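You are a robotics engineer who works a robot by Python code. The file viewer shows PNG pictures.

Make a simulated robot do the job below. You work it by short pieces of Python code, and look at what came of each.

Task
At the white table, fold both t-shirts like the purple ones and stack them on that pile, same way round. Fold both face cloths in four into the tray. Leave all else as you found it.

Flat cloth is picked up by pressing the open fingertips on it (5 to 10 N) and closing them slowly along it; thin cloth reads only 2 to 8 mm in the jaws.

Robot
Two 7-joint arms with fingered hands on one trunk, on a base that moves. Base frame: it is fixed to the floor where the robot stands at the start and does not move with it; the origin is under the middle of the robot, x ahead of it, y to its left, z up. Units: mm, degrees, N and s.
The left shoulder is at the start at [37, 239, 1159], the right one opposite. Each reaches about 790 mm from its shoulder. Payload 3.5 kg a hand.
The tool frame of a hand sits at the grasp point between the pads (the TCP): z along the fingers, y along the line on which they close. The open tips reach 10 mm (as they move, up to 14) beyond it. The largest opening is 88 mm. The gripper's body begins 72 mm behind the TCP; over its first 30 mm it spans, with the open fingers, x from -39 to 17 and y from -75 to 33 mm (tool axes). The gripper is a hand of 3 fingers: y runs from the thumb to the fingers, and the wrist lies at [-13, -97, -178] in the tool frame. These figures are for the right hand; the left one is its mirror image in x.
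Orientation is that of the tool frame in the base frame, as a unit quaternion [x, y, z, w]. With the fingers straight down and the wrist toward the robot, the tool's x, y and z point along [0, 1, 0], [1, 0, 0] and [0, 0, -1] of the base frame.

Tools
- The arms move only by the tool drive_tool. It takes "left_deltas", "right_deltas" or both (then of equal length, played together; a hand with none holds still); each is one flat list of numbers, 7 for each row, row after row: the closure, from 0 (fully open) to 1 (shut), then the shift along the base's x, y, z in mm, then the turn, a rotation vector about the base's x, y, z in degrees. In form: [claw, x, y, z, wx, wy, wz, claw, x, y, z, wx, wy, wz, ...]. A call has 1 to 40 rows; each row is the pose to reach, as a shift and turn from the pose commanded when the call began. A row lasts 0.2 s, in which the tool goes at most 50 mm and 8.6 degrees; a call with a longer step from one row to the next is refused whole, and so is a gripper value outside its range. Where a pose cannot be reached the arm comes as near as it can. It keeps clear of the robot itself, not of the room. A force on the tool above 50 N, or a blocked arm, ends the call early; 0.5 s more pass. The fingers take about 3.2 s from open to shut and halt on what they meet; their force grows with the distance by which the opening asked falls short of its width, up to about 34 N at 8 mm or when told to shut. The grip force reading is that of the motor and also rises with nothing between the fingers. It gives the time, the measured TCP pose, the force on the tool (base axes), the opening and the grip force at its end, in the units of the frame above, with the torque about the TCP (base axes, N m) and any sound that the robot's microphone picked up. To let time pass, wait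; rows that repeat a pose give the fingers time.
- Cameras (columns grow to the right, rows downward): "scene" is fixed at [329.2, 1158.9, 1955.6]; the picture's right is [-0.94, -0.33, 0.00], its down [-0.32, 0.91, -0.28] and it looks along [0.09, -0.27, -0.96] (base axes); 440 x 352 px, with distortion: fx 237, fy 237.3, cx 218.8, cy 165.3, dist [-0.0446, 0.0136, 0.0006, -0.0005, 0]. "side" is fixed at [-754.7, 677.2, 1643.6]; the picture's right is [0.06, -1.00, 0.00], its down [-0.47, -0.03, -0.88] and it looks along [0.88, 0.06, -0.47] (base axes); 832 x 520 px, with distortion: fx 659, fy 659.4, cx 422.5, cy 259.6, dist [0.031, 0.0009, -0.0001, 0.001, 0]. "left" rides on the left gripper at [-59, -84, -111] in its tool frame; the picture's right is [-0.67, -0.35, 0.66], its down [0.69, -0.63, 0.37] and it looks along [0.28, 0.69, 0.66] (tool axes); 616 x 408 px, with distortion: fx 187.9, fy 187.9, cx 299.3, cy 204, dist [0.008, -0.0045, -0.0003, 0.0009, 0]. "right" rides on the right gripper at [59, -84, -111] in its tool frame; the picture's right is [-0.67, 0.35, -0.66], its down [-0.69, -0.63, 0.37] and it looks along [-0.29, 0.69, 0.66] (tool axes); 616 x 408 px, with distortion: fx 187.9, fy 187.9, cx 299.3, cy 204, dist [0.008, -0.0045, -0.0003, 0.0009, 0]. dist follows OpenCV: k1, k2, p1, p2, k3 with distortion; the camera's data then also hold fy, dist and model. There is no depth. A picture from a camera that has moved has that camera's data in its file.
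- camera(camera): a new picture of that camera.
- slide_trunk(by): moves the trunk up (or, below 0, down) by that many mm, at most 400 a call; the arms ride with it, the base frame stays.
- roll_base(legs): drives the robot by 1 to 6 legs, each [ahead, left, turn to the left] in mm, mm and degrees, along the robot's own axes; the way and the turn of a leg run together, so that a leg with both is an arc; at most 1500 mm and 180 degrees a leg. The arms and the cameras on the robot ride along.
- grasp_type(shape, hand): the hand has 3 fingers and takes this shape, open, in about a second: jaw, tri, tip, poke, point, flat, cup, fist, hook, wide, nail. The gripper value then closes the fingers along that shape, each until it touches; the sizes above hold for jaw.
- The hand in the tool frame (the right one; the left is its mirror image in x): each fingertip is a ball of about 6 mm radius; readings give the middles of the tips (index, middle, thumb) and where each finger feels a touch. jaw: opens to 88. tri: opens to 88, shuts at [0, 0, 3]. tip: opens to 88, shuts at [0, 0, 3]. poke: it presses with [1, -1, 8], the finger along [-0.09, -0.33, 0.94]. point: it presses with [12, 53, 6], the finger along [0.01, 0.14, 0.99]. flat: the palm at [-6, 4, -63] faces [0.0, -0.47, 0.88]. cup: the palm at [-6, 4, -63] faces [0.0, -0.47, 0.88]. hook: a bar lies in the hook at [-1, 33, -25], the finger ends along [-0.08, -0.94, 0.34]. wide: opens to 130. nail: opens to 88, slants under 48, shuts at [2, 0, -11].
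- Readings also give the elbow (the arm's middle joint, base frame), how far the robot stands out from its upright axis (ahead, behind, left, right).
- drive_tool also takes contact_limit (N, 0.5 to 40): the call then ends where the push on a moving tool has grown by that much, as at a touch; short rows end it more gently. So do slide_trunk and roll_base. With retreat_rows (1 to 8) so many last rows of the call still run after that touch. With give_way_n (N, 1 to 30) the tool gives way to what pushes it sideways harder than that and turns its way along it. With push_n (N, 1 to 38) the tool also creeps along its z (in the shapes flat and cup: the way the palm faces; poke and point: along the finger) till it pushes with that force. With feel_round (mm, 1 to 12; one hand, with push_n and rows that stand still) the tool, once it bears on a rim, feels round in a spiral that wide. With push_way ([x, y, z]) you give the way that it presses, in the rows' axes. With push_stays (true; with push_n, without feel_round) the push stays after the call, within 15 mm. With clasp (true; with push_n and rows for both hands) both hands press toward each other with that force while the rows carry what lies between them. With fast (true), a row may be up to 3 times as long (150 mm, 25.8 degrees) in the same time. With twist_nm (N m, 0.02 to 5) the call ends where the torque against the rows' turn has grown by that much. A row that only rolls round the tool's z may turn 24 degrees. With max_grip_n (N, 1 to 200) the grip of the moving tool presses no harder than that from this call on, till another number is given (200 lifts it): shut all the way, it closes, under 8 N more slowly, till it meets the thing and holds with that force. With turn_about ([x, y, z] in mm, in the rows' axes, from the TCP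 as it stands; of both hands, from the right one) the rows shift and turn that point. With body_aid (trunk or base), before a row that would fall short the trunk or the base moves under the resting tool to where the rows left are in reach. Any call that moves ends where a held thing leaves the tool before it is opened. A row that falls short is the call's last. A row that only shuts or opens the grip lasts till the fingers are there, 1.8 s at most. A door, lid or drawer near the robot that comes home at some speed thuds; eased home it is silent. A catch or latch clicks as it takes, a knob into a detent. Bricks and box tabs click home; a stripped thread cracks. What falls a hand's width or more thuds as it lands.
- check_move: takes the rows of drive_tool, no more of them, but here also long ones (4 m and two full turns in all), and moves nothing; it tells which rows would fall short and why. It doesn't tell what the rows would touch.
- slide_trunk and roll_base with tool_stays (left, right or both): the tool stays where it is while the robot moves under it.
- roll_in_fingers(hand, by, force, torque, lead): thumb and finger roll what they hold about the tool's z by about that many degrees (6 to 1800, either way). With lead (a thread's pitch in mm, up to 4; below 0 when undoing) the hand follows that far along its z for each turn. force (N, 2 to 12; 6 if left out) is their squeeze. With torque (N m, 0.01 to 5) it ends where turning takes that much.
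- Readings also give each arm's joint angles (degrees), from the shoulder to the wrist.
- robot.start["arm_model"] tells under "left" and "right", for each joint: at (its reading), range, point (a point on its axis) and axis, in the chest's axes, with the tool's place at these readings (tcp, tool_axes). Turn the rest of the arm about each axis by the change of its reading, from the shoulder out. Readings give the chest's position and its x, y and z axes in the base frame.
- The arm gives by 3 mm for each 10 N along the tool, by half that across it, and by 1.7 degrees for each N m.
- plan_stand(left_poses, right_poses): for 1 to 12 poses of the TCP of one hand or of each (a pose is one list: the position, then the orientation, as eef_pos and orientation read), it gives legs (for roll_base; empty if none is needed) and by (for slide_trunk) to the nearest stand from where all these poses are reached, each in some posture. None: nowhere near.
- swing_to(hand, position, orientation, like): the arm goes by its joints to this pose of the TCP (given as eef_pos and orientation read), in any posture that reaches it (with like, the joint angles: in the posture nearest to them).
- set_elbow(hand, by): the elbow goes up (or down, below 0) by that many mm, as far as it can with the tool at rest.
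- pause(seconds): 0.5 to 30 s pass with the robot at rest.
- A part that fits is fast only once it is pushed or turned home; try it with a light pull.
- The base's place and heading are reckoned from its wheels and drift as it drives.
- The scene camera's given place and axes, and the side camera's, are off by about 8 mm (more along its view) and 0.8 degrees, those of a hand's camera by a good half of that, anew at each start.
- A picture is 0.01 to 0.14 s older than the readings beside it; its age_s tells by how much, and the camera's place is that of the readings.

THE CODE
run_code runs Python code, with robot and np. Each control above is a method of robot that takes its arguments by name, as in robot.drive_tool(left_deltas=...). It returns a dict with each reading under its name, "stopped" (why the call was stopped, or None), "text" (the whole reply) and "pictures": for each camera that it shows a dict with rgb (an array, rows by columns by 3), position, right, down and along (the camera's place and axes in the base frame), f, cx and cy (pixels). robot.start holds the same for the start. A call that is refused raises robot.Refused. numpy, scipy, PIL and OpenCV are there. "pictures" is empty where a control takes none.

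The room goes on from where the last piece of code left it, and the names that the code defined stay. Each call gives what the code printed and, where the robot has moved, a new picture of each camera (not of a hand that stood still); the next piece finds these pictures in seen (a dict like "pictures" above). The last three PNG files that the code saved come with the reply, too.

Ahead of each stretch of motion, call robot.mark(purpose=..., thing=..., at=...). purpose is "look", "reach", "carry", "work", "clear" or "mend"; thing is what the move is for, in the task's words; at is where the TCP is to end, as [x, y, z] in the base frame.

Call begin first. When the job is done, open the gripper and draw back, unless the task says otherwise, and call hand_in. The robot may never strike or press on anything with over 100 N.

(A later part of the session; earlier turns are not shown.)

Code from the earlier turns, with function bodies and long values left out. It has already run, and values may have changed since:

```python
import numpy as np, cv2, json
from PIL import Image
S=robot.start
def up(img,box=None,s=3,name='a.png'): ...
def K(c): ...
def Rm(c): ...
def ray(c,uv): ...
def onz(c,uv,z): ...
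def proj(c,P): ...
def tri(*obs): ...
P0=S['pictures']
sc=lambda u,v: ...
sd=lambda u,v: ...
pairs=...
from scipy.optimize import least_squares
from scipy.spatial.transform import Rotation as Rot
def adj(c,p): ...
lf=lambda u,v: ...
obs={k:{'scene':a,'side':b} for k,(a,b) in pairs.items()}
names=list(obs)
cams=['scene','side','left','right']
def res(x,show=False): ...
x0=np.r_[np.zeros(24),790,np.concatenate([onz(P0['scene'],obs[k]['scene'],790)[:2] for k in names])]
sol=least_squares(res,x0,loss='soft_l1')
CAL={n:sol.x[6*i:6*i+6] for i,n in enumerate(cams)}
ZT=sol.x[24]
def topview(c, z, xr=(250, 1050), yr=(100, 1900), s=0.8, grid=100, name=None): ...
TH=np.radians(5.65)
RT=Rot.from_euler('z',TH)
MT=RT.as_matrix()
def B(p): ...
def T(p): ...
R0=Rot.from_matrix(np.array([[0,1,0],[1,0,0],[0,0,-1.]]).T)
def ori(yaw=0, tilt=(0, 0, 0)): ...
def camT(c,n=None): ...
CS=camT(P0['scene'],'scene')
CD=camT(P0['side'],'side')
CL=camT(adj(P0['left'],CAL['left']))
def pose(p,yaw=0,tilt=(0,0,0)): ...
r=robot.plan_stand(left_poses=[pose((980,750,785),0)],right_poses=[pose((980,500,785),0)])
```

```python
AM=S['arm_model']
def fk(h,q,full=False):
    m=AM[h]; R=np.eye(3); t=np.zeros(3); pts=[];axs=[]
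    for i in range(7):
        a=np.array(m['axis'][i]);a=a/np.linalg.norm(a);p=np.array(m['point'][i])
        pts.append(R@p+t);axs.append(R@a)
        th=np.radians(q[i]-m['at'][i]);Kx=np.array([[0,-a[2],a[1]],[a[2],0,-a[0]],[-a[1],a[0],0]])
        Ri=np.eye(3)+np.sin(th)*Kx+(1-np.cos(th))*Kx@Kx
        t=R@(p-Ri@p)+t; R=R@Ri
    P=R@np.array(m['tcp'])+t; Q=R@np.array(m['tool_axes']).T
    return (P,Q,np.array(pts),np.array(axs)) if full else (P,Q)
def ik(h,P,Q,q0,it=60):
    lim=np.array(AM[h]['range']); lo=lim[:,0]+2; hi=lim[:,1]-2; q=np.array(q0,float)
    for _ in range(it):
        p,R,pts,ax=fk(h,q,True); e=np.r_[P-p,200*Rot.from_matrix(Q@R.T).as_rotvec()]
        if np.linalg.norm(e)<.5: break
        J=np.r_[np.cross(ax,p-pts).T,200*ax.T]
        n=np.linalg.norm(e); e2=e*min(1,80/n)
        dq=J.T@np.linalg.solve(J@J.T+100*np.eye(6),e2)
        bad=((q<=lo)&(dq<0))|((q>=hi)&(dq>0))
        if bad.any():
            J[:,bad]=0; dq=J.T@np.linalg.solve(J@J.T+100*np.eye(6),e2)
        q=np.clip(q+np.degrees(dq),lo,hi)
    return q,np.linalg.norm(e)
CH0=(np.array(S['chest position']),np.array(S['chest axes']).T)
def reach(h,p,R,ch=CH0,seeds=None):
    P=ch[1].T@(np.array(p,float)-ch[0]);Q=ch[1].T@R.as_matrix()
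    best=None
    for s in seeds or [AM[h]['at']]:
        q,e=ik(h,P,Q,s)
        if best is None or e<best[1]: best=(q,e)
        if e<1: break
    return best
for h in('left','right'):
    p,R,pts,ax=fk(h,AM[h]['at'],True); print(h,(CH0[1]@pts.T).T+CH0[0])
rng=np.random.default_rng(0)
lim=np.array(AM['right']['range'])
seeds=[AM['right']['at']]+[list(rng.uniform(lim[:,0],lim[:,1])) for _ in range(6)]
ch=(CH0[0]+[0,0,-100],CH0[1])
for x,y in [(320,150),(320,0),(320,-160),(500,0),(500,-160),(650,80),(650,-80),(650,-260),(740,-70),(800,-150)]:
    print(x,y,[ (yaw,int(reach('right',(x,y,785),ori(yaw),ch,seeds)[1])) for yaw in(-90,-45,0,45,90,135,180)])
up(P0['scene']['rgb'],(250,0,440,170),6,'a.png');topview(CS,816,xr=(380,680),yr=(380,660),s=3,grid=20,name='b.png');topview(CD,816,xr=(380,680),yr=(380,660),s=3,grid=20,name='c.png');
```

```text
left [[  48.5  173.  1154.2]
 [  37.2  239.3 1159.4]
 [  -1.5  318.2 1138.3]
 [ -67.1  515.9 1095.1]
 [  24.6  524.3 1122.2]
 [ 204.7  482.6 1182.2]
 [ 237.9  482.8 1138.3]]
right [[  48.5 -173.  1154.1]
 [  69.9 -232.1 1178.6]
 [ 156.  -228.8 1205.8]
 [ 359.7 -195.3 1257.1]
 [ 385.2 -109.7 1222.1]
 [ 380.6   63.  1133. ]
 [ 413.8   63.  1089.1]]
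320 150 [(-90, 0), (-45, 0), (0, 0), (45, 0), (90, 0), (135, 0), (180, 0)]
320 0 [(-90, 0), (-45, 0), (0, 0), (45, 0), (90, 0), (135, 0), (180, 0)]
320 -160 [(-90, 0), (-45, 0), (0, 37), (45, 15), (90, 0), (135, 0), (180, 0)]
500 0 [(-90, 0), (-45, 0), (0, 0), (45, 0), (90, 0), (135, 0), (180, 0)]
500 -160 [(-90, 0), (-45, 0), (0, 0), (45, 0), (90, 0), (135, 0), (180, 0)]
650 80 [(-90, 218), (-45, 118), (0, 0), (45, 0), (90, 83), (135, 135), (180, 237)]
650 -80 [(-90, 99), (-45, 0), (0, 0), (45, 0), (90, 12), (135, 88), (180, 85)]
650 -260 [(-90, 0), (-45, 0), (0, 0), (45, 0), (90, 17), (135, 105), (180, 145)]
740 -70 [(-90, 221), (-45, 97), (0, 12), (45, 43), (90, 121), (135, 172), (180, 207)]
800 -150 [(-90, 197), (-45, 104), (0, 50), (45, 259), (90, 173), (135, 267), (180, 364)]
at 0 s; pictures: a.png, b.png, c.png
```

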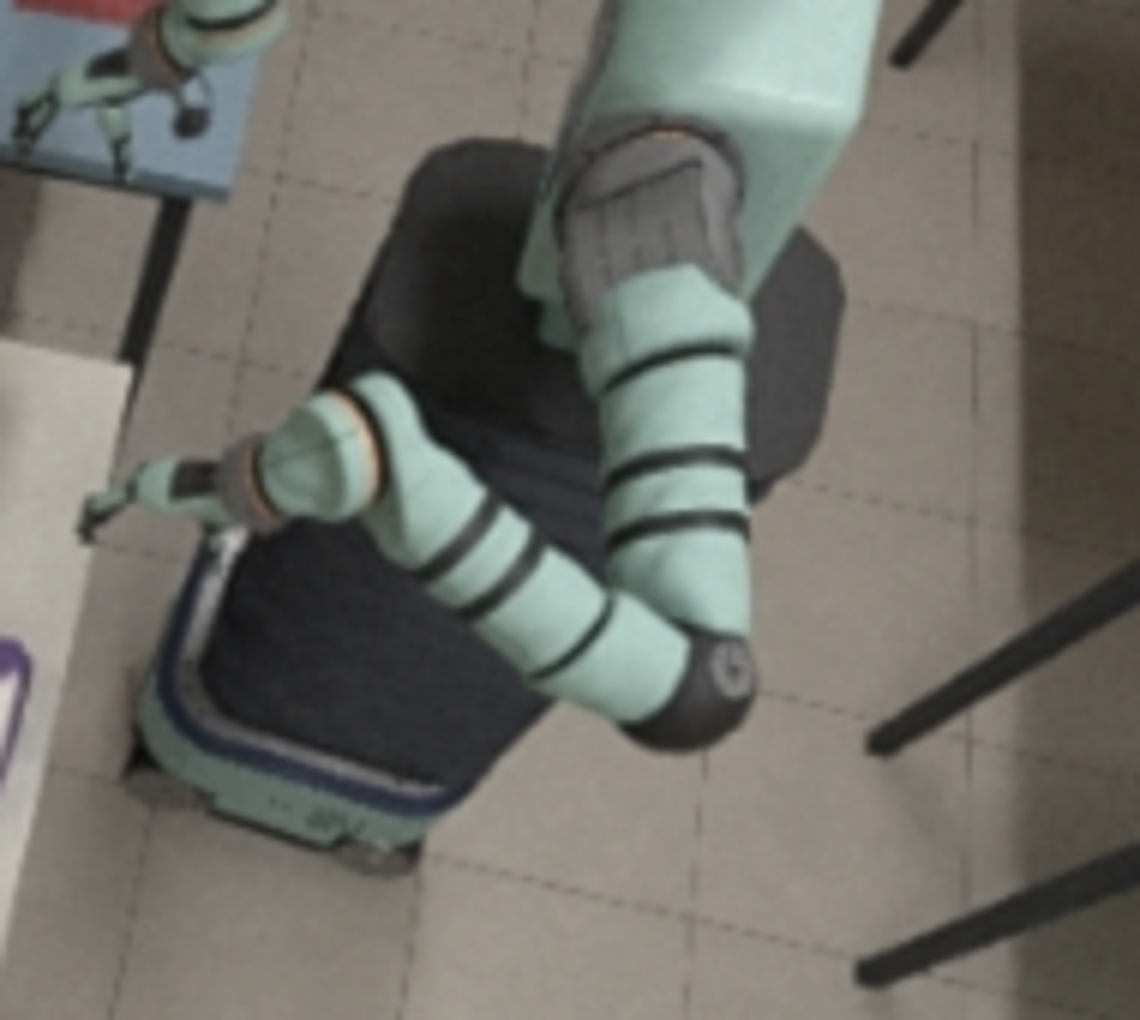

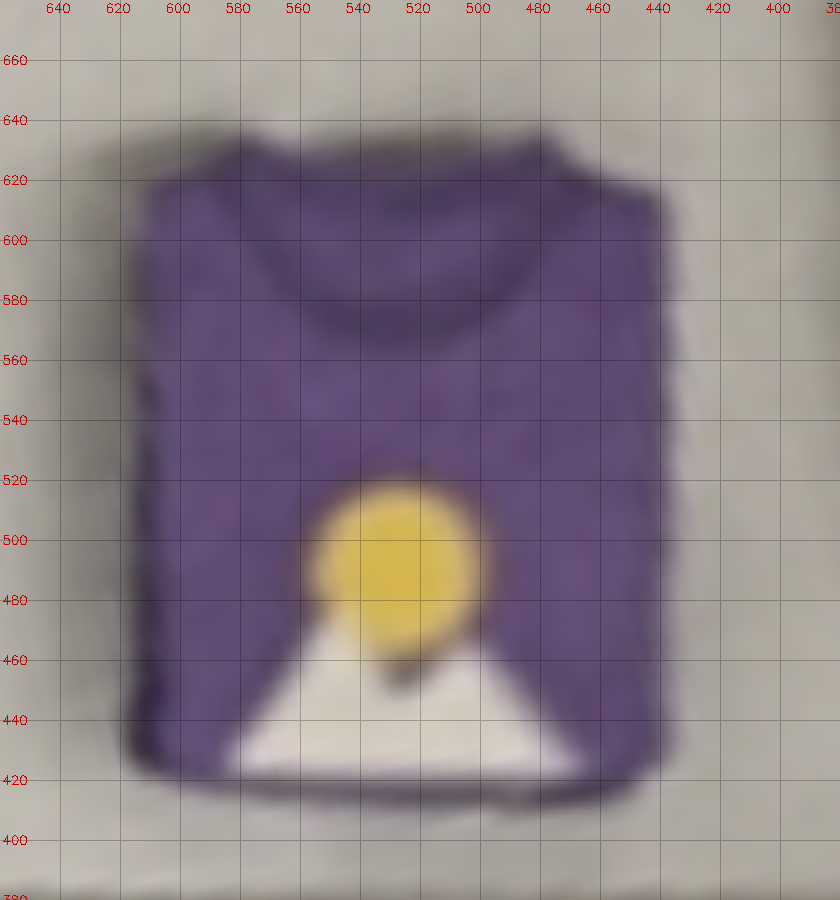

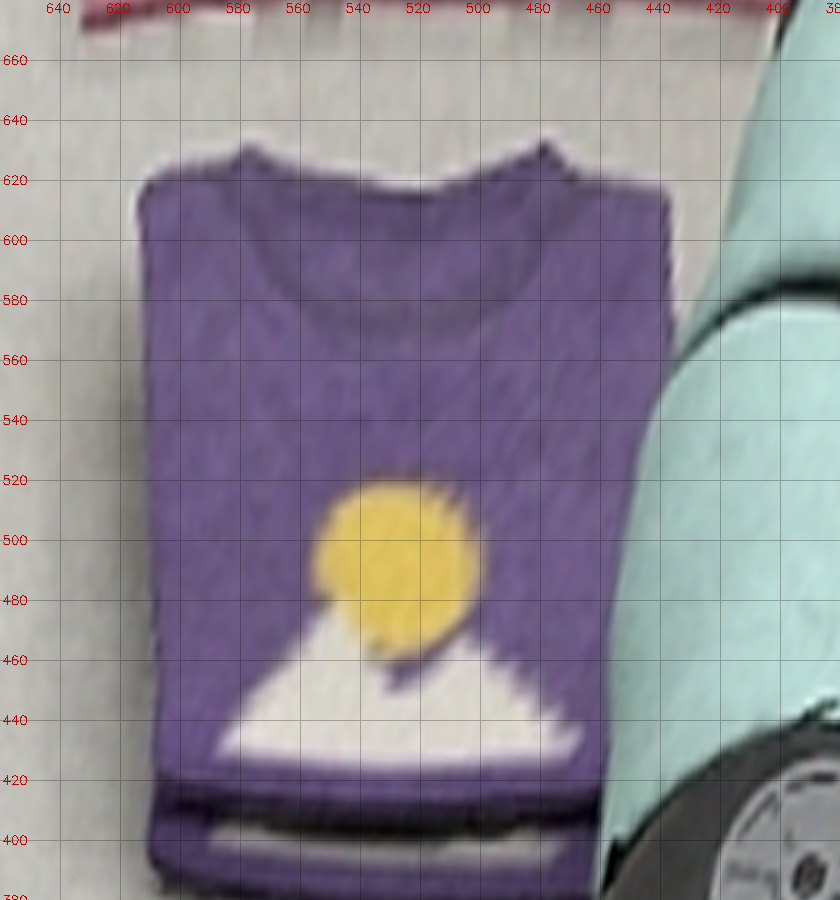

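```python
up(P0['side']['rgb'],(660,330,832,520),5,'a.png')
for uv in [(308,57),(319,30),(326,23),(312,52)]:
    print('scene',uv,[onz(adj(P0['scene'],CAL['scene']),uv,z) for z in(600,700,750,800)])
for uv in [(772,408),(778,400),(800,397),(770,440),(752,515)]:
    print('side',uv,[onz(adj(P0['side'],CAL['side']),uv,z) for z in(600,700,750,800)])
```

```text
scene (308, 57) [array([ 147.2, -156.9,  600. ]), array([160.6, -59.8, 700. ]), array([167.2, -11.3, 750. ]), array([173.9,  37.2, 800. ])]
scene (319, 30) [array([ 126.4, -421.4,  600. ]), array([ 141.3, -304.8,  700. ]), array([ 148.7, -246.5,  750. ]), array([ 156.2, -188.3,  800. ])]
scene (326, 23) [array([  91.6, -505.3,  600. ]), array([ 109.1, -382.6,  700. ]), array([ 117.8, -321.2,  750. ]), array([ 126.5, -259.8,  800. ])]
scene (312, 52) [array([ 130.5, -208.9,  600. ]), array([ 145., -108.,  700.]), array([152.3, -57.6, 750. ]), array([159.6,  -7.2, 800. ])]
side (772, 408) [array([508.6, -69.4, 600. ]), array([388.7,   2. , 700. ]), array([328.8,  37.7, 750. ]), array([268.8,  73.4, 800. ])]
side (778, 400) [array([538.8, -95.1, 600. ]), array([416. , -21.2, 700. ]), array([354.6,  15.7, 750. ]), array([293.2,  52.6, 800. ])]
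side (800, 397) [array([ 553.7, -151.5,  600. ]), array([429.4, -72.3, 700. ]), array([367.3, -32.7, 750. ]), array([305.2,   6.8, 800. ])]
side (770, 440) [array([400.5, -22.2, 600. ]), array([290.9,  44.7, 700. ]), array([236. ,  78.1, 750. ]), array([181.2, 111.6, 800. ])]
side (752, 515) [array([189.7,  94.8, 600. ]), array([100.2, 150.6, 700. ]), array([ 55.4, 178.5, 750. ]), array([ 10.6, 206.3, 800. ])]
at 0 s; pictures: a.png
```

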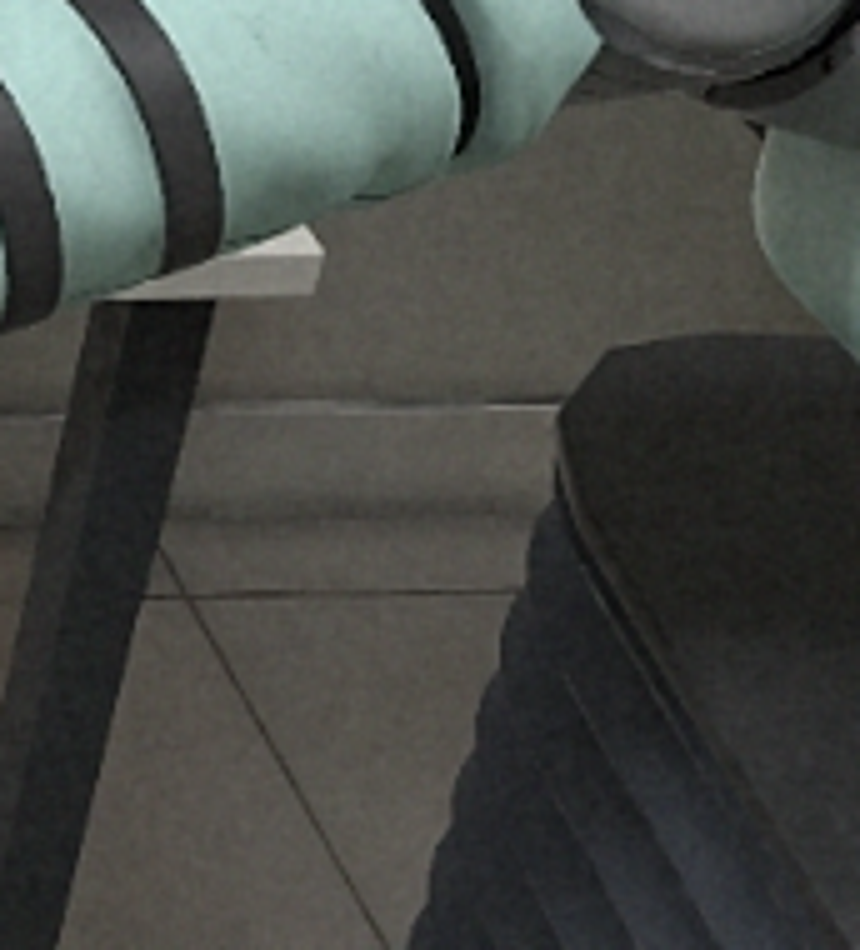

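```python
LAST=S
def show(r,keys=('clock','stopped')):
    global LAST; LAST=r
    print('t',r.get('clock'),'stopped',r.get('stopped'))
    for h in('left','right'):
        if h+'_eef_pos' in r:
            R=RT.inv()*Rot.from_quat(r[h+'_orientation']); M=R.as_matrix()
            print(h,'uvz',T(r[h+'_eef_pos']),'yaw %.0f'%np.degrees(np.arctan2(M[1,1],M[0,1])),'zdir',np.round(M[:,2],2).tolist(),'w',r[h+'_grip_width'],'gf',r[h+'_finger_force'],'F',r[h+'_contact_force'],'elb',T(r[h+'_elbow']),'q',r[h+'_joint angles'])
    x,y,hd=r['robot x, y, heading']; print('base uv',T([x,y,0])[:2],'head %.1f'%(hd-5.65),'chest',T(r['chest position']),r['trunk travel left (down, up)'])
def leg_to(u,v,hd=0):
    x,y,h0=LAST['robot x, y, heading']; p=B([u,v,0]); th=np.radians(hd+5.65-h0)
    d=Rot.from_euler('z',-(np.radians(h0)+th/2)).apply(p-[x,y,0])*(1 if abs(th)<1e-4 else (th/2)/np.sin(th/2))
    return [float(d[0]),float(d[1]),float(np.degrees(th))]
robot.mark(purpose='reach',thing='yellow t-shirt',at=list(B([609,1010,953])))
r=robot.roll_base(legs=[leg_to(135,932)]); show(r); print(r['text'])
```

```text
t 4.8 stopped None
left uvz [ 419.7 1407.  1001.3] yaw 2 zdir [-0.0, -0.0, -1.0] w 87.7 gf 0.0 F [0.9, 0.2, 1.3] elb [  47.9 1439.3 1096. ] q [-36.7, 65.9, 55.8, 131.2, 104.0, -85.3, 38.1]
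right uvz [ 605.6 1017.1  952.8] yaw 1 zdir [-0.0, -0.0, -1.0] w 87.7 gf 0.1 F [2.0, 2.2, 1.5] elb [ 493.1  738.  1257. ] q [114.5, 22.6, -100.1, 97.6, -137.6, 82.1, -95.1]
base uv [126.2 923.6] head 1.3 chest [ 139.3  931.1 1158.1] [-235.0, 220.0]
clock: 4.8
left_eef_pos: [279.1, 1441.5, 1001.3]
left_orientation: [0.661, 0.75, -0.002, 0.001]
left_contact_force: [0.9, 0.2, 1.3]
left_ft_torque: [-0.04, 0.21, 0.1]
left_grip_width: 87.7
left_finger_force: 0.0
left_shape: jaw
left_fingertips: [[-5.3, 49.0, 2.0], [9.0, 49.8, 3.1], [0.3, -49.5, 0.1]]
left_joint angles: [-36.7, 65.9, 55.8, 131.2, 104.0, -85.3, 38.1]
left_elbow: [-94.0, 1437.0, 1096.0]
right_eef_pos: [502.5, 1071.8, 952.8]
right_orientation: [0.662, 0.75, -0.002, 0.001]
right_contact_force: [2.0, 2.2, 1.5]
right_ft_torque: [-0.43, 0.17, -0.01]
right_grip_width: 87.7
right_finger_force: 0.1
right_shape: jaw
right_fingertips: [[4.9, 49.4, 2.0], [-9.1, 50.0, 2.8], [0.1, -50.3, 1.3]]
right_joint angles: [114.5, 22.6, -100.1, 97.6, -137.6, 82.1, -95.1]
right_elbow: [418.0, 783.0, 1257.0]
trunk travel left (down, up): [-235.0, 220.0]
robot x, y, heading: [34.7, 931.5, 7.0]
stands out: [540.0, 240.0, 580.0, 290.0]
chest position: [47.0, 940.3, 1158.1]
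chest axes: [[0.9839, 0.1224, -0.1306], [-0.124, 0.9923, -0.0047], [0.129, 0.0208, 0.9914]]
at 5 s; pictures: scene, right, left, side
```

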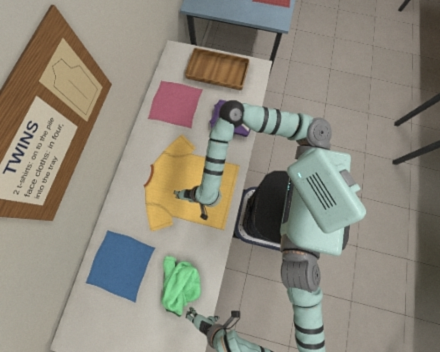

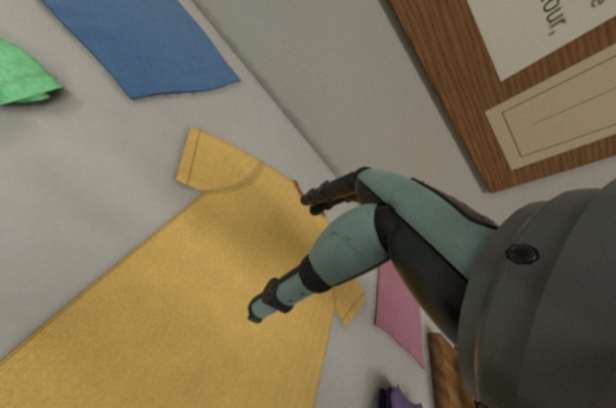

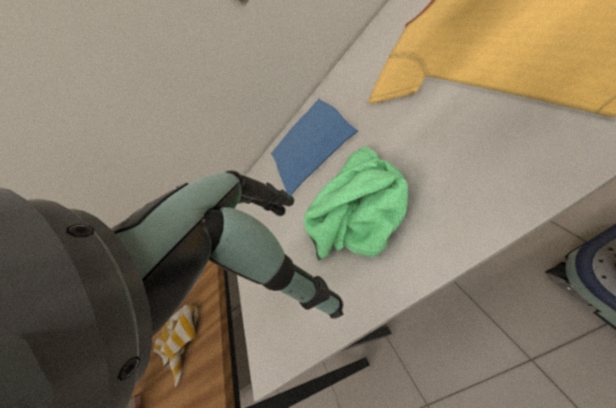

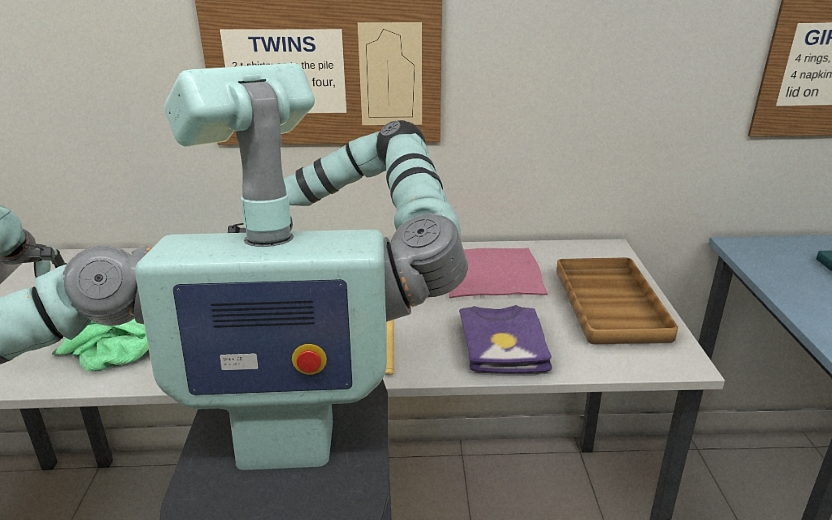

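```python
DR=np.zeros(3)   # drift: world(table frame) = Rz(dth)*(odo - c) + c + (du,dv)
DC=np.array([500,930,0.])
def W(p):  # base (odometry) -> table world
    return Rot.from_euler('z',DR[2],degrees=True).apply(T(p)-DC)+DC+[DR[0],DR[1],0]
def O(p):  # table world -> base (odometry)
    return B(Rot.from_euler('z',-DR[2],degrees=True).apply(np.array(p,float)-DC-[DR[0],DR[1],0])+DC)
def RW(): return Rot.from_euler('z',DR[2],degrees=True)*RT.inv()
# hand camera corrections in the camera's own axes
HC={}
for n in('left','right'):
    R=Rm(P0[n]); HC[n]=np.r_[R@CAL[n][:3],R@CAL[n][3:]]
def cam(n,c=None):
    c=c or seen[n]
    if n in('scene','side'): return camT(c,n)
    R=Rm(c); c=adj(c,np.r_[R.T@HC[n][:3],R.T@HC[n][3:]])
    c['position']=W(c['position'])
    for k in('right','down','along'): c[k]=RW().apply(c[k])
    return c
P1=dict(seen)
topview(cam('right'),ZT+3,xr=(350,1060),yr=(400,1640),s=1.2,grid=50,name='a.png');topview(cam('left'),ZT+3,xr=(350,1060),yr=(700,1940),s=1.2,grid=50,name='b.png')
up(seen['left']['rgb'],(280,130,440,280),7,'c.png');
```

```text
at 5 s; pictures: a.png, b.png, c.png
```

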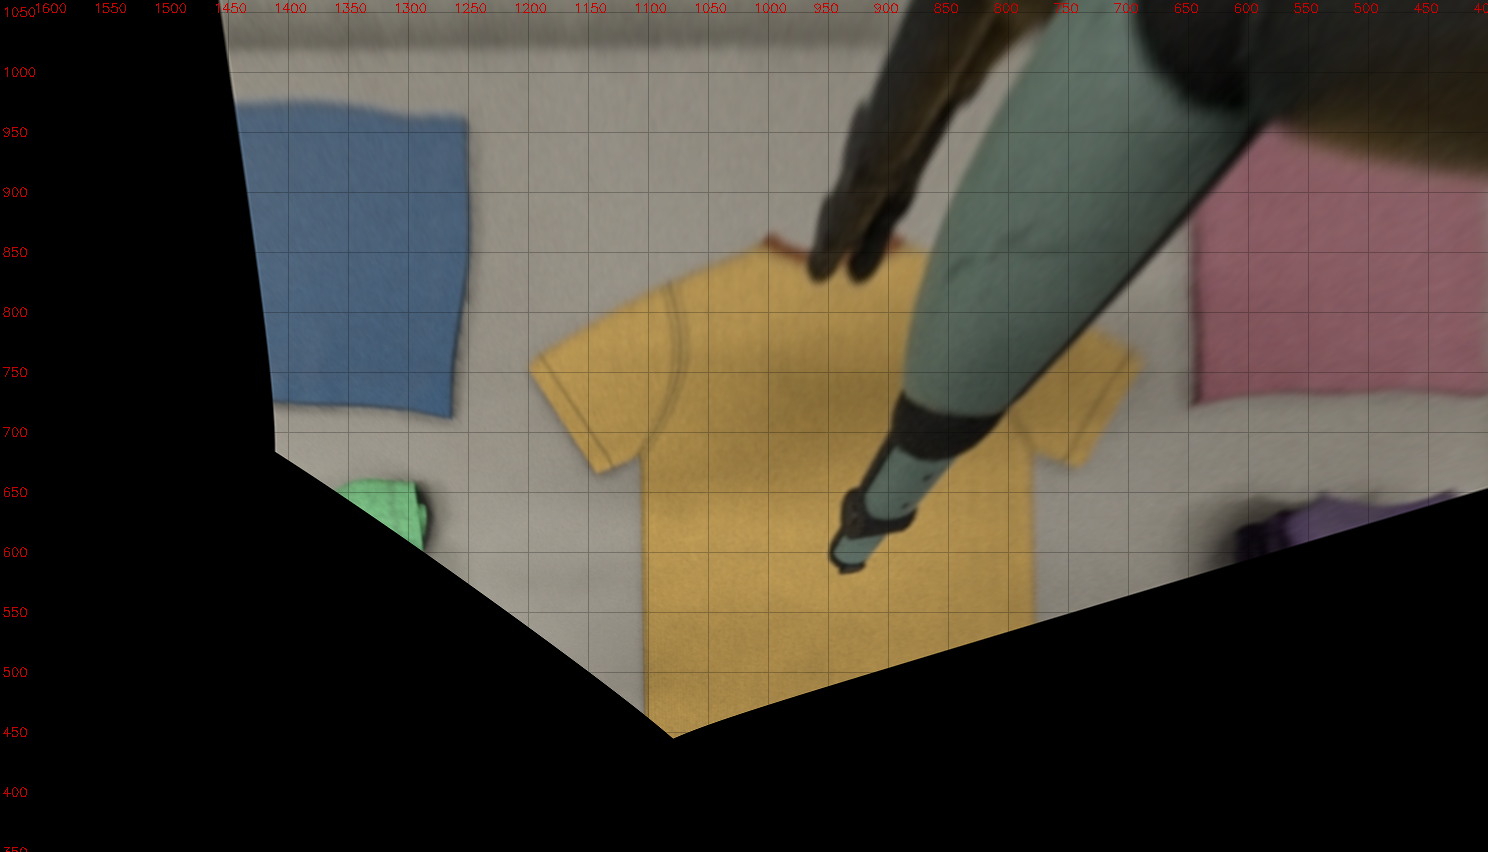

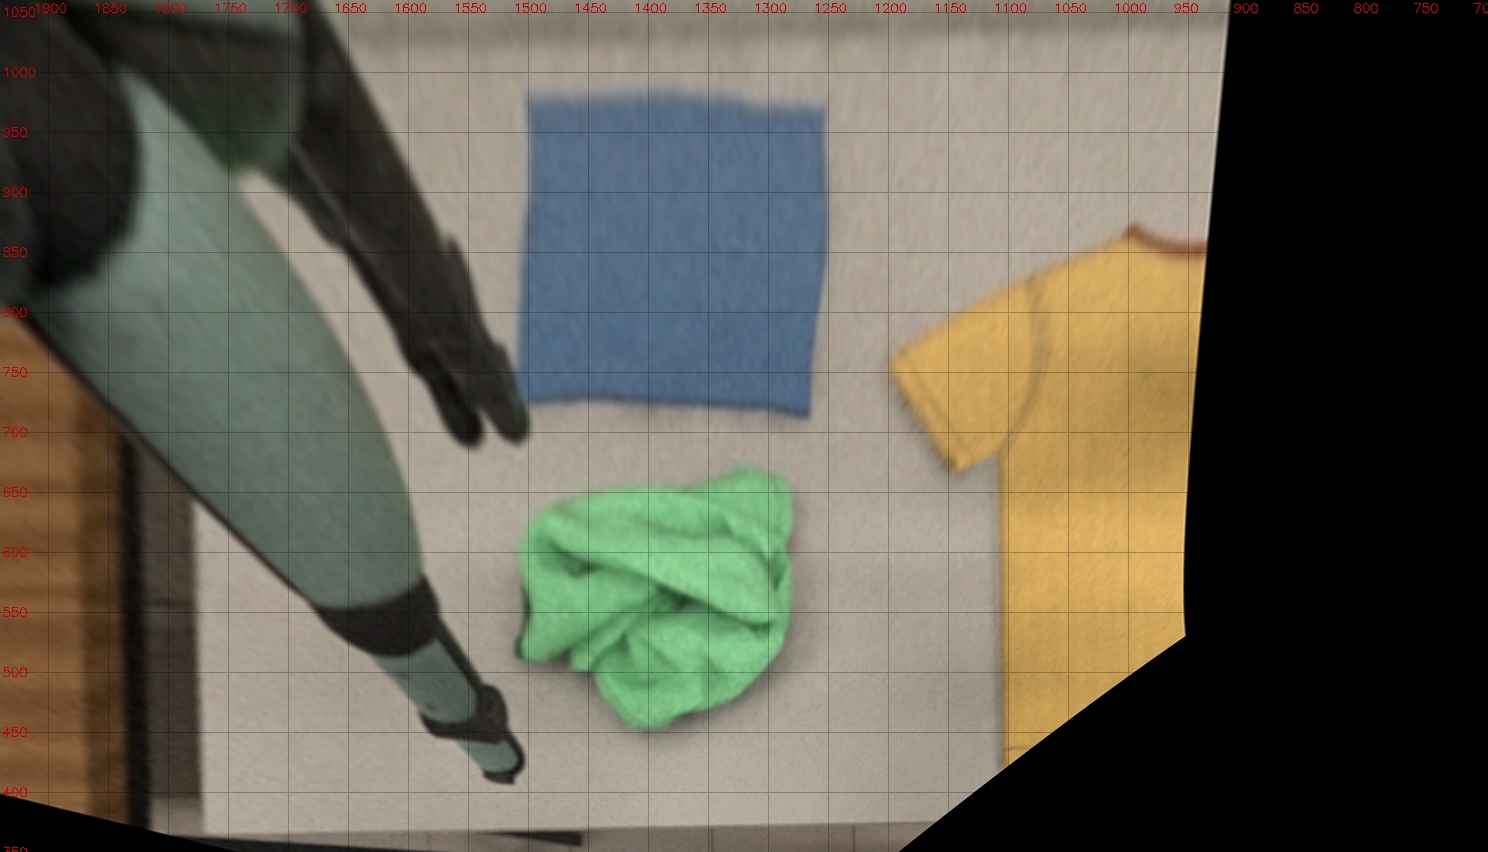

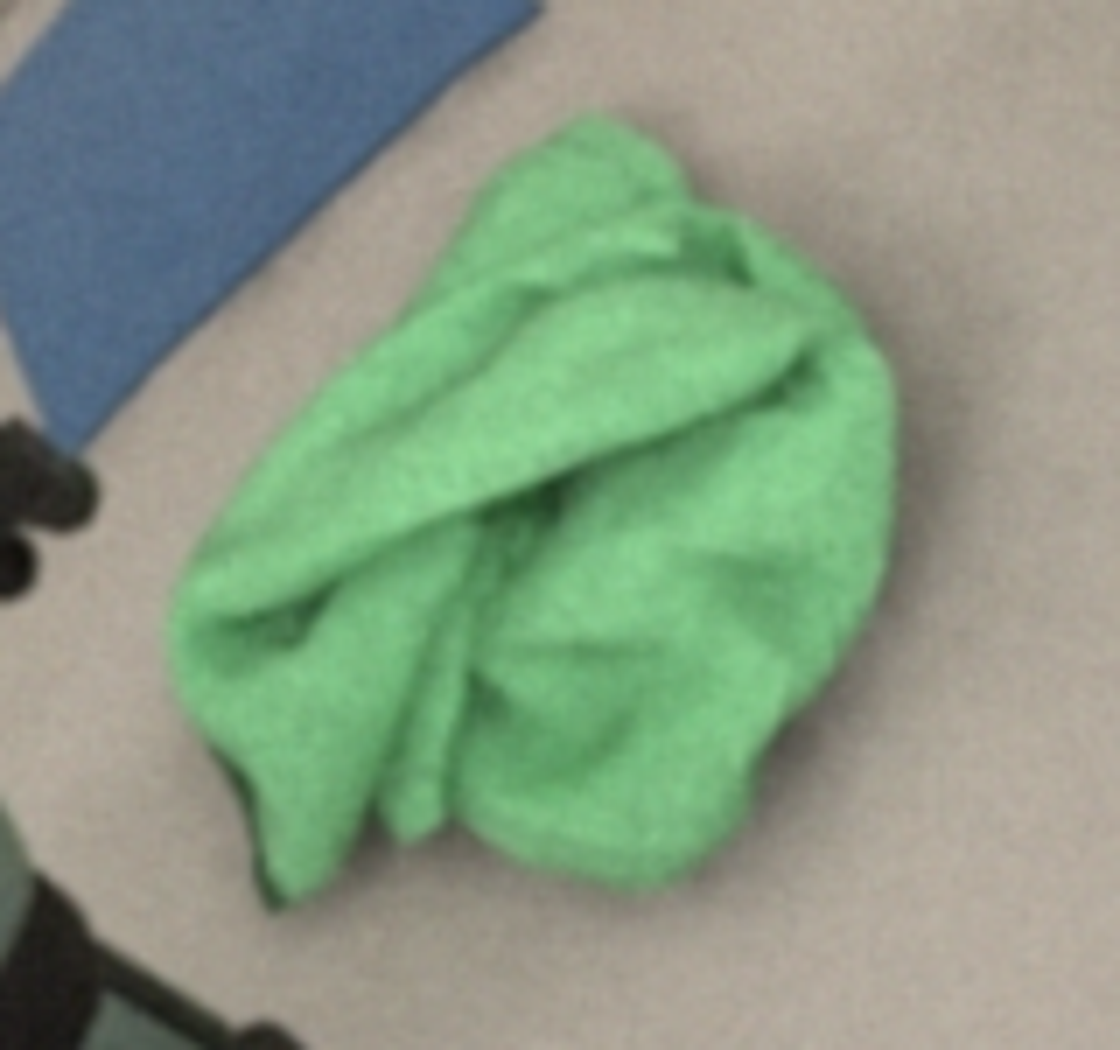

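```python
def fitdrift(pairs):
    # pairs: (seen with the present DR, true)
    global DR
    od=[O([a[0],a[1],0]) for a,b in pairs]; old=DR.copy()
    def f(x):
        DR[:]=x; return np.concatenate([W(o)[:2]-b for o,(a,b) in zip(od,pairs)])
    s=least_squares(f,old); DR[:]=s.x; print('drift',DR,'res',s.fun)
fitdrift([((755,1199),(767,1191)),((665,1143),(672,1131)),((760,688),(767,673)),((670,742),(672,733)),((712,1264),(722,1258)),((714,1266),(722,1258)),((865,998),(872,988)),((722,647),(724,627)),((364,1772),(383,1772))])
from scipy.interpolate import PchipInterpolator
from scipy.spatial.transform import Slerp, RotationSpline
def cur(h):
    return W(LAST[h+'_eef_pos']), RW()*Rot.from_quat(LAST[h+'_orientation'])
CLAW={'left':0.,'right':0.}
def cw(w): return float(np.clip(1-w/88.,0,1))
def dense(h,wps,n):
    # wps: list of (pos, Rot, claw); the present pose comes first
    p0,r0=cur(h); Ps=np.array([p0]+[np.array(w[0],float) for w in wps]); Rs=[r0];Cs=[CLAW[h]]
    for w in wps:
        Rs.append(w[1] if len(w)>1 and w[1] is not None else Rs[-1]); Cs.append(w[2] if len(w)>2 and w[2] is not None else Cs[-1])
    return Ps,Rot.concatenate(Rs),np.array(Cs)
def plan(L=None,R=None,v=40,w=8,ease=True,hold=0):
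    H={h:dense(h,x,0) for h,x in(('left',L),('right',R)) if x}
    seg=np.max([np.maximum(np.linalg.norm(np.diff(P,axis=0),axis=1)/v,np.degrees((Q[1:]*Q[:-1].inv()).magnitude())/w) for P,Q,C in H.values()],axis=0)+1e-3
    k=np.r_[0,np.cumsum(seg)]; s=np.linspace(0,k[-1],600)
    F={h:(PchipInterpolator(k,P),Slerp(k,Q),C) for h,(P,Q,C) in H.items()}
    ds=np.max([np.maximum(np.linalg.norm(np.diff(f(s),axis=0),axis=1)/v,np.degrees((q(s[1:])*q(s[:-1]).inv()).magnitude())/w) for f,q,C in F.values()],axis=0)+1e-6
    a=np.r_[0,np.cumsum(ds)]; n=max(1,int(np.ceil(a[-1]+(1 if ease else 0))))
    st=np.ones(n)
    if ease and n>2: st[0]=st[-1]=.5
    t=np.clip(np.interp(np.cumsum(st)/st.sum()*a[-1],a,s),0,k[-1]); t=np.r_[t,[t[-1]]*hold]
    return {h:[(f(x),q(x),float(np.interp(x,k,C))) for x in t] for h,(f,q,C) in F.items()}
def rows(h,tr,ref=None):
    p0,r0=ref or cur(h); out=[]; Ri=RW().inv()
    for p,q,c in tr:
        out+=[float(c)]+list(map(float,Ri.apply(p-p0)))+list(map(float,Ri.apply(np.degrees((q*r0.inv()).as_rotvec()))))
    return out
def check(pl):
    for i in [0]:
        n=len(next(iter(pl.values()))); idx=np.unique(np.linspace(0,n-1,min(n,40)).round().astype(int))
        r=robot.check_move(**{h+'_deltas':rows(h,[t[j] for j in idx]) for h,t in pl.items()}); print(n,'rows:',r['text'])
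    return r
def run(pl,quiet=False,**kw):
    global LAST
    n=len(next(iter(pl.values()))); ref={h:None for h in pl}
    for i in range(0,n,40):
        r=robot.drive_tool(**{h+'_deltas':rows(h,t[i:i+40],ref[h]) for h,t in pl.items()},**kw); LAST=r
        for h,t in pl.items(): e=t[i:i+40][-1]; CLAW[h]=e[2]; ref[h]=(e[0],e[1])
        if r['stopped']: break
    if not quiet: show(r)
    return r
def show(r):
    global LAST; LAST=r
    print('t',r.get('clock'),'stopped',r.get('stopped'))
    for h in('left','right'):
        p,R=cur(h); M=R.as_matrix()
        print(h,'uvz',p,'yaw %.0f'%np.degrees(np.arctan2(M[1,1],M[0,1])),'zdir',np.round(M[:,2],2).tolist(),'w',r[h+'_grip_width'],'gf',r[h+'_finger_force'],'F',r[h+'_contact_force'],'elb',W(r[h+'_elbow']),'q',np.round(r[h+'_joint angles']).astype(int).tolist())
    x,y,hd=r['robot x, y, heading']; print('base uv',W([x,y,0])[:2],'head %.1f'%(hd-5.65+DR[2]),'chest',W(r['chest position']),r['trunk travel left (down, up)'])
    known=('clock','left_','right_','trunk travel','robot x','stands out','chest ')
    ex=[l for l in r['text'].split('\n') if not l.startswith(known) or 'touch' in l]
    if ex: print('  |',' | '.join(ex))
def mark(purpose,thing,p): robot.mark(purpose=purpose,thing=thing,at=[float(x) for x in O(p)])
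c=cw(26)
pl=plan(L=[((600,1290,930),ori(-40),c),((760,1170,830),ori(-80),c),((760,1170,792),None),((760,1020,930),None),((760,880,805),ori(-80,(25,0,0)))],
        R=[((520,1050,900),ori(45),c),((440,1083,830),ori(85),c),((440,1083,792),None),((440,1020,850),None),((440,965,805),ori(85,(25,0,0)))])
check(pl);
```

```text
drift [ 6.1 -7.  -0.8] res [-2.1 -2.7  2.1  2.6 -4.4  4.3  1.3 -0.4  0.9 -4.1  2.9 -2.1  0.  -2.3
 -0.   9.8 -0.8 -5.1]
24 rows: left hand would fall short: row 13, 22, 23, 24 (row 13: the arm is stretched; short by 5.0 mm and 0.0 degrees; the last pose is in reach with the trunk moved by -200.0 mm; with body_aid the robot looks for a place from which the rows are in reach)
left fingertips at the last pose, as now bent (base frame): [[671.0, 915.0, 785.0], [684.0, 918.0, 785.0], [649.0, 1002.0, 827.0]]
right fingertips at the last pose, as now bent (base frame): [[329.0, 1052.0, 826.0], [343.0, 1053.0, 825.0], [335.0, 962.0, 785.0]]
at 5 s; pictures: scene, side
```

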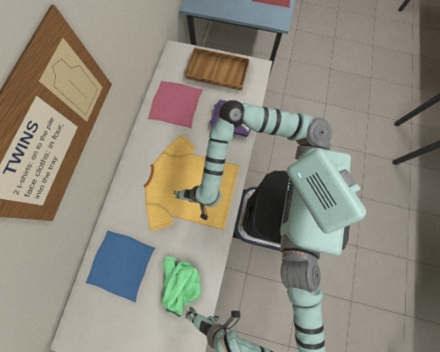

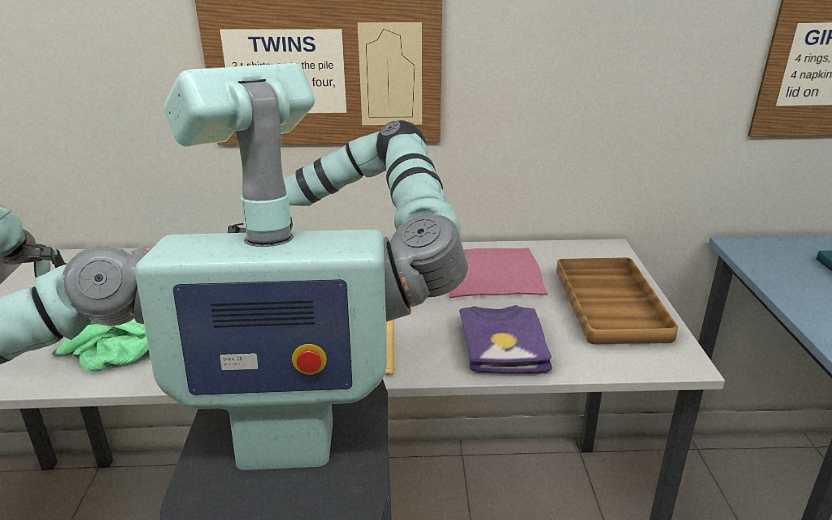

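```python
mark('reach','yellow t-shirt',cur('right')[0]-[0,0,100])
r=robot.slide_trunk(by=-100); show(r); print(r['chest axes'])
for yw,tl in((-60,20),(-70,20),(-60,0)):
    pl=plan(L=[((600,1290,900),ori(-30),c),((760,1170,830),ori(yw),c),((760,1170,792),None),((760,1020,930),None),((760,880,805),ori(yw,(tl,0,0)))],
        R=[((520,1050,850),ori(45),c),((440,1083,830),ori(85),c),((440,1083,792),None),((440,1020,850),None),((440,965,805),ori(85,(25,0,0)))])
    check(pl);
```

```text
t 6.6 stopped None
left uvz [ 431.2 1399.3  902.9] yaw 1 zdir [-0.0, -0.0, -1.0] w 87.7 gf 0.1 F [0.7, 0.6, 2.2] elb [  47.1 1419.2 1046. ] q [-53, 62, 72, 135, 108, -71, 30]
right uvz [ 611.8 1006.4  855. ] yaw 1 zdir [0.0, -0.0, -1.0] w 87.7 gf 0.1 F [-1.2, 1.5, -1.6] elb [ 516.   753.1 1196. ] q [133, 23, -108, 106, -130, 77, -83]
base uv [132.3 921.5] head 0.5 chest [ 185.9  925.8 1050.9] [-135.0, 320.0]
[[0.9566, 0.119, -0.2658], [-0.124, 0.9923, -0.0018], [0.2636, 0.0347, 0.964]]
24 rows: every row is in reach
left fingertips at the last pose, as now bent (base frame): [[688.0, 921.0, 789.0], [700.0, 928.0, 790.0], [634.0, 998.0, 820.0]]
right fingertips at the last pose, as now bent (base frame): [[330.0, 1054.0, 823.0], [344.0, 1056.0, 822.0], [336.0, 964.0, 783.0]]
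24 rows: every row is in reach
left fingertips at the last pose, as now bent (base frame): [[680.0, 917.0, 788.0], [693.0, 923.0, 788.0], [642.0, 1002.0, 821.0]]
right fingertips at the last pose, as now bent (base frame): [[330.0, 1054.0, 823.0], [344.0, 1056.0, 822.0], [336.0, 964.0, 783.0]]
24 rows: every row is in reach
left fingertips at the last pose, as now bent (base frame): [[689.0, 918.0, 804.0], [700.0, 925.0, 803.0], [634.0, 1000.0, 805.0]]
right fingertips at the last pose, as now bent (base frame): [[330.0, 1054.0, 823.0], [344.0, 1056.0, 822.0], [336.0, 964.0, 783.0]]
at 7 s; pictures: scene, right, left, side
```

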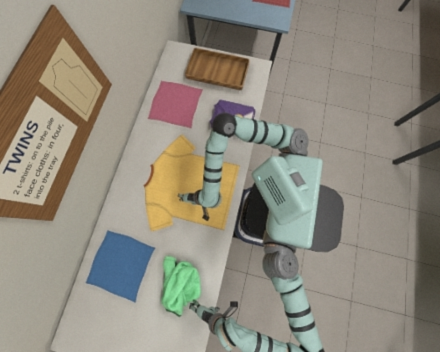

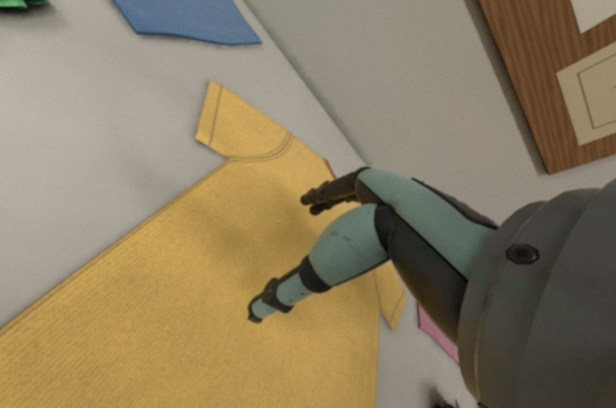

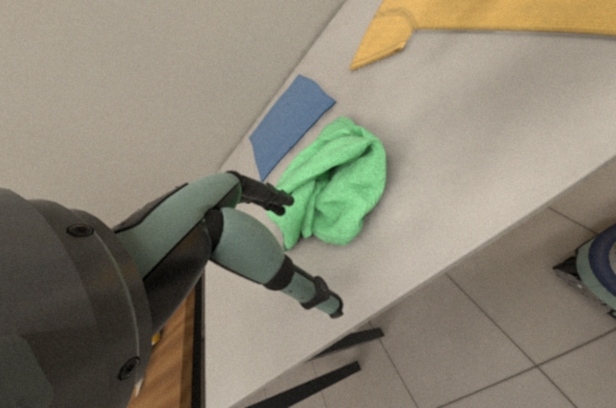

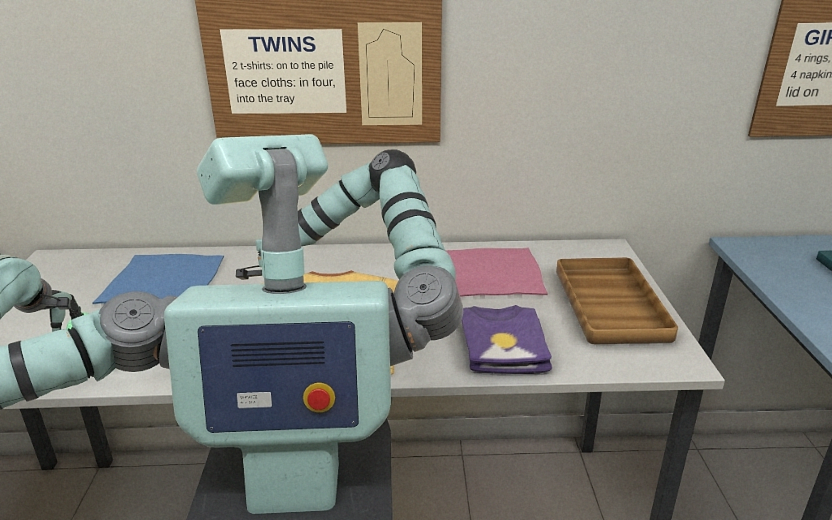

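```python
c=cw(26)
mark('reach','yellow t-shirt',(760,1171,815))
pl=plan(L=[((600,1290,915),ori(-35),c),((750,1180,855),ori(-68),c),((760,1171,815),ori(-70),c)],
        R=[((520,1050,855),ori(42),c),((445,1080,840),ori(83),c),((442,1083,815),ori(85),c)])
r=run(pl); print(r['left_fingertips'],r['right_fingertips'])
def tips(h):
    p,R=cur(h); return p+R.apply(np.array(LAST[h+'_fingertips']))
def near(h,ctr=None,half=110,z=None,name='a.png',s=4,c=None,marks=True,grid=20):
    ctr=cur(h)[0] if ctr is None else ctr; z=ZT+3 if z is None else z
    xr=(round(ctr[0]-half),round(ctr[0]+half)); yr=(round(ctr[1]-half),round(ctr[1]+half))
    im=topview(c or cam(h),z,xr=xr,yr=yr,s=s,grid=grid)
    if marks:
        for hh in('left','right'):
            for t in tips(hh): cv2.circle(im,(int((yr[1]-t[1])*s),int((xr[1]-t[0])*s)),int(6*s),(255,0,0),1)
    if name: Image.fromarray(im).save(name)
    return im
Image.fromarray(np.hstack([near('left',name=None,s=3.4),near('right',name=None,s=3.4)])).save('a.png')
```

```text
t 11.0 stopped None
left uvz [ 760.6 1170.8  815.8] yaw -70 zdir [0.01, 0.0, -1.0] w 26.4 gf 0.1 F [-0.3, -0.1, 3.1] elb [ 462.4 1344.9  952. ] q [65, 53, -31, 73, 119, -91, -22]
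right uvz [ 442.3 1083.5  814.9] yaw 85 zdir [0.0, -0.01, -1.0] w 26.5 gf 0.0 F [-1.3, 2.7, -1.3] elb [ 523.   770.4 1169. ] q [130, 19, -105, 117, -135, 32, -118]
base uv [132.3 921.5] head 0.5 chest [ 189.2  925.7 1048.9] [-135.0, 320.0]
  | left joints allow a turn about the tool's z of: [50.0, -140.0] | right joints allow a turn about the tool's z of: [40.0, -10.0]
[[-5.1, 20.0, 3.9], [8.9, 19.8, 4.5], [0.0, -18.9, 2.3]] [[4.9, 19.2, 3.4], [-9.0, 19.8, 2.9], [0.2, -20.2, 1.4]]
at 11 s; pictures: scene, right, left, side, a.png
```

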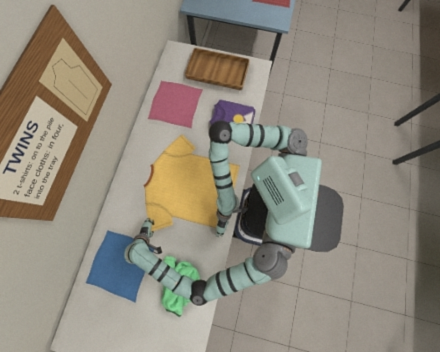

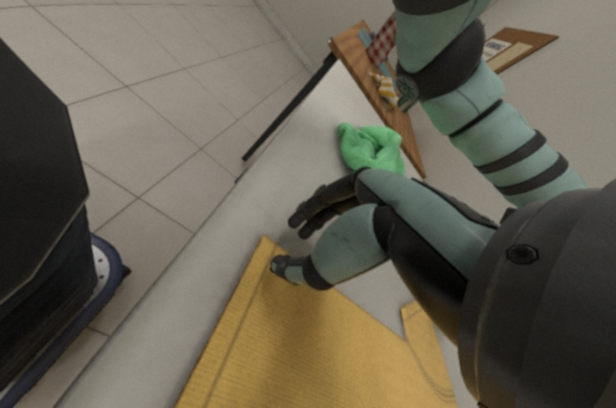

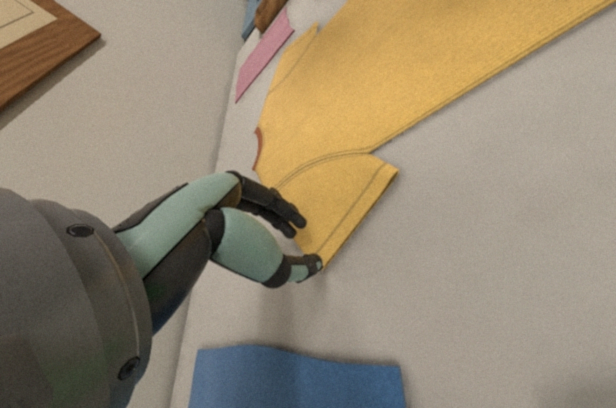

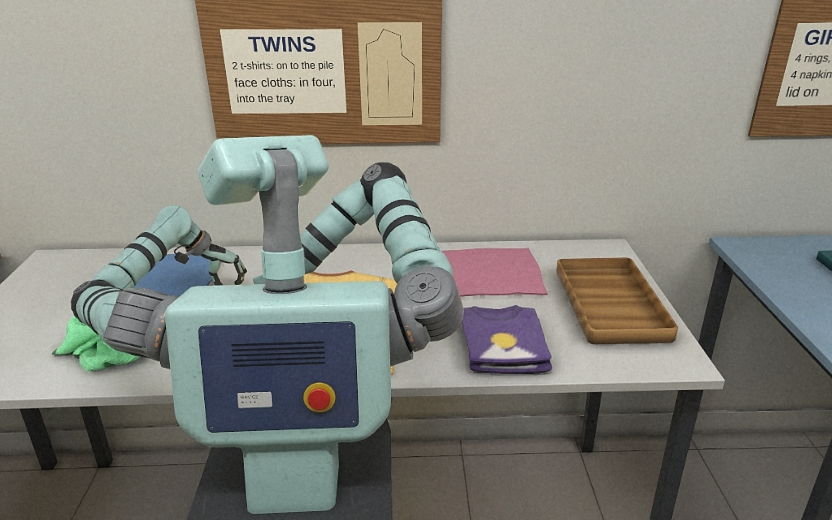

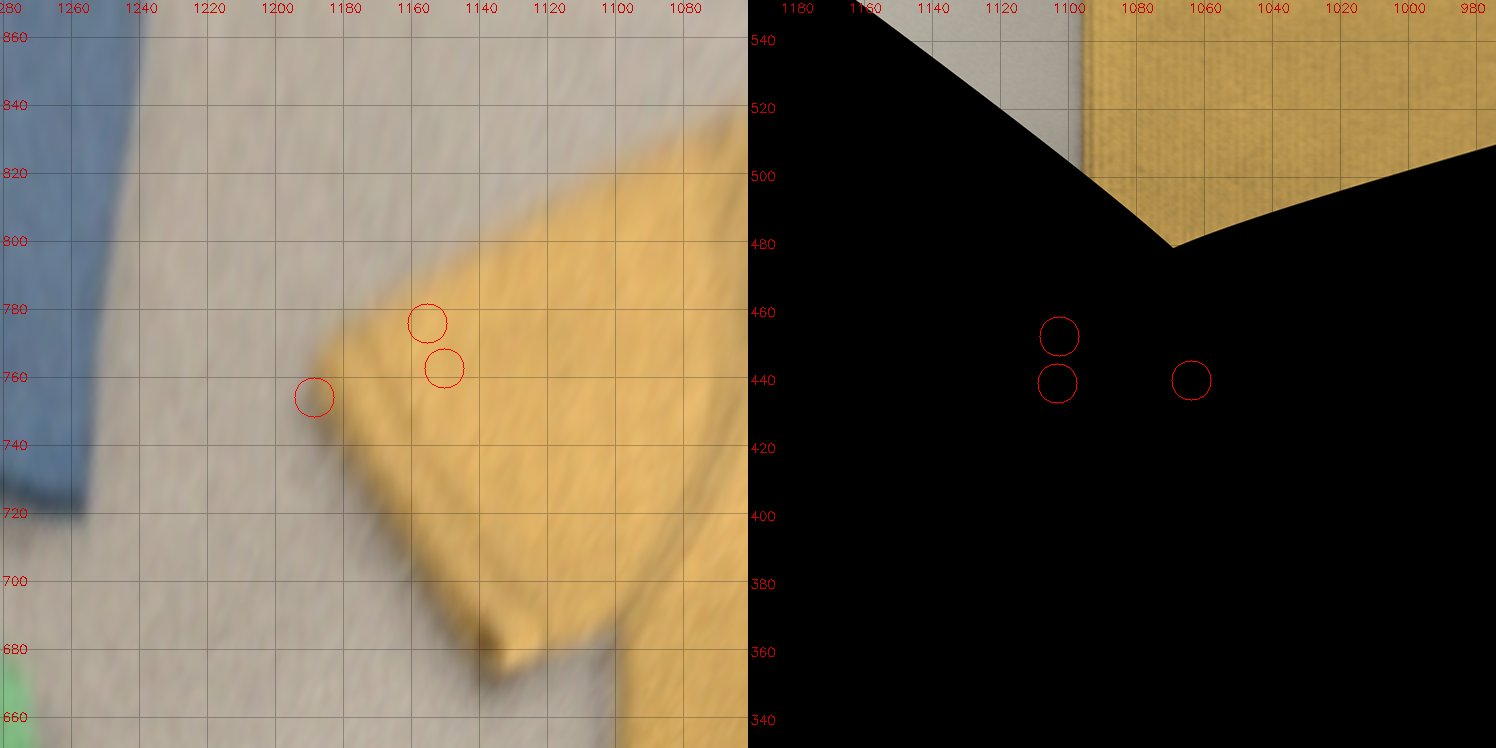

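```python
def pic(n):
    return cam(n,robot.camera(camera=n)['pictures'][n])
def both(half=110,s=3.4,z=None,name='a.png'):
    Image.fromarray(np.hstack([near(h,half=half,name=None,s=s,z=z,c=pic(h)) for h in('left','right')])).save(name)
Image.fromarray(np.hstack([near('left',name=None,s=3.4),near('right',name=None,s=3.4)])).save('a.png')
for h in('left','right'): print(h,proj(cam(h),tips(h)))
print(list(r['pictures']))
```

```text
left [[297.9 218.7]
 [288.1 229.2]
 [310.  258.2]]
right [[296.1 221.9]
 [307.3 231.6]
 [282.7 263.6]]
[]
at 11 s; pictures: a.png
```

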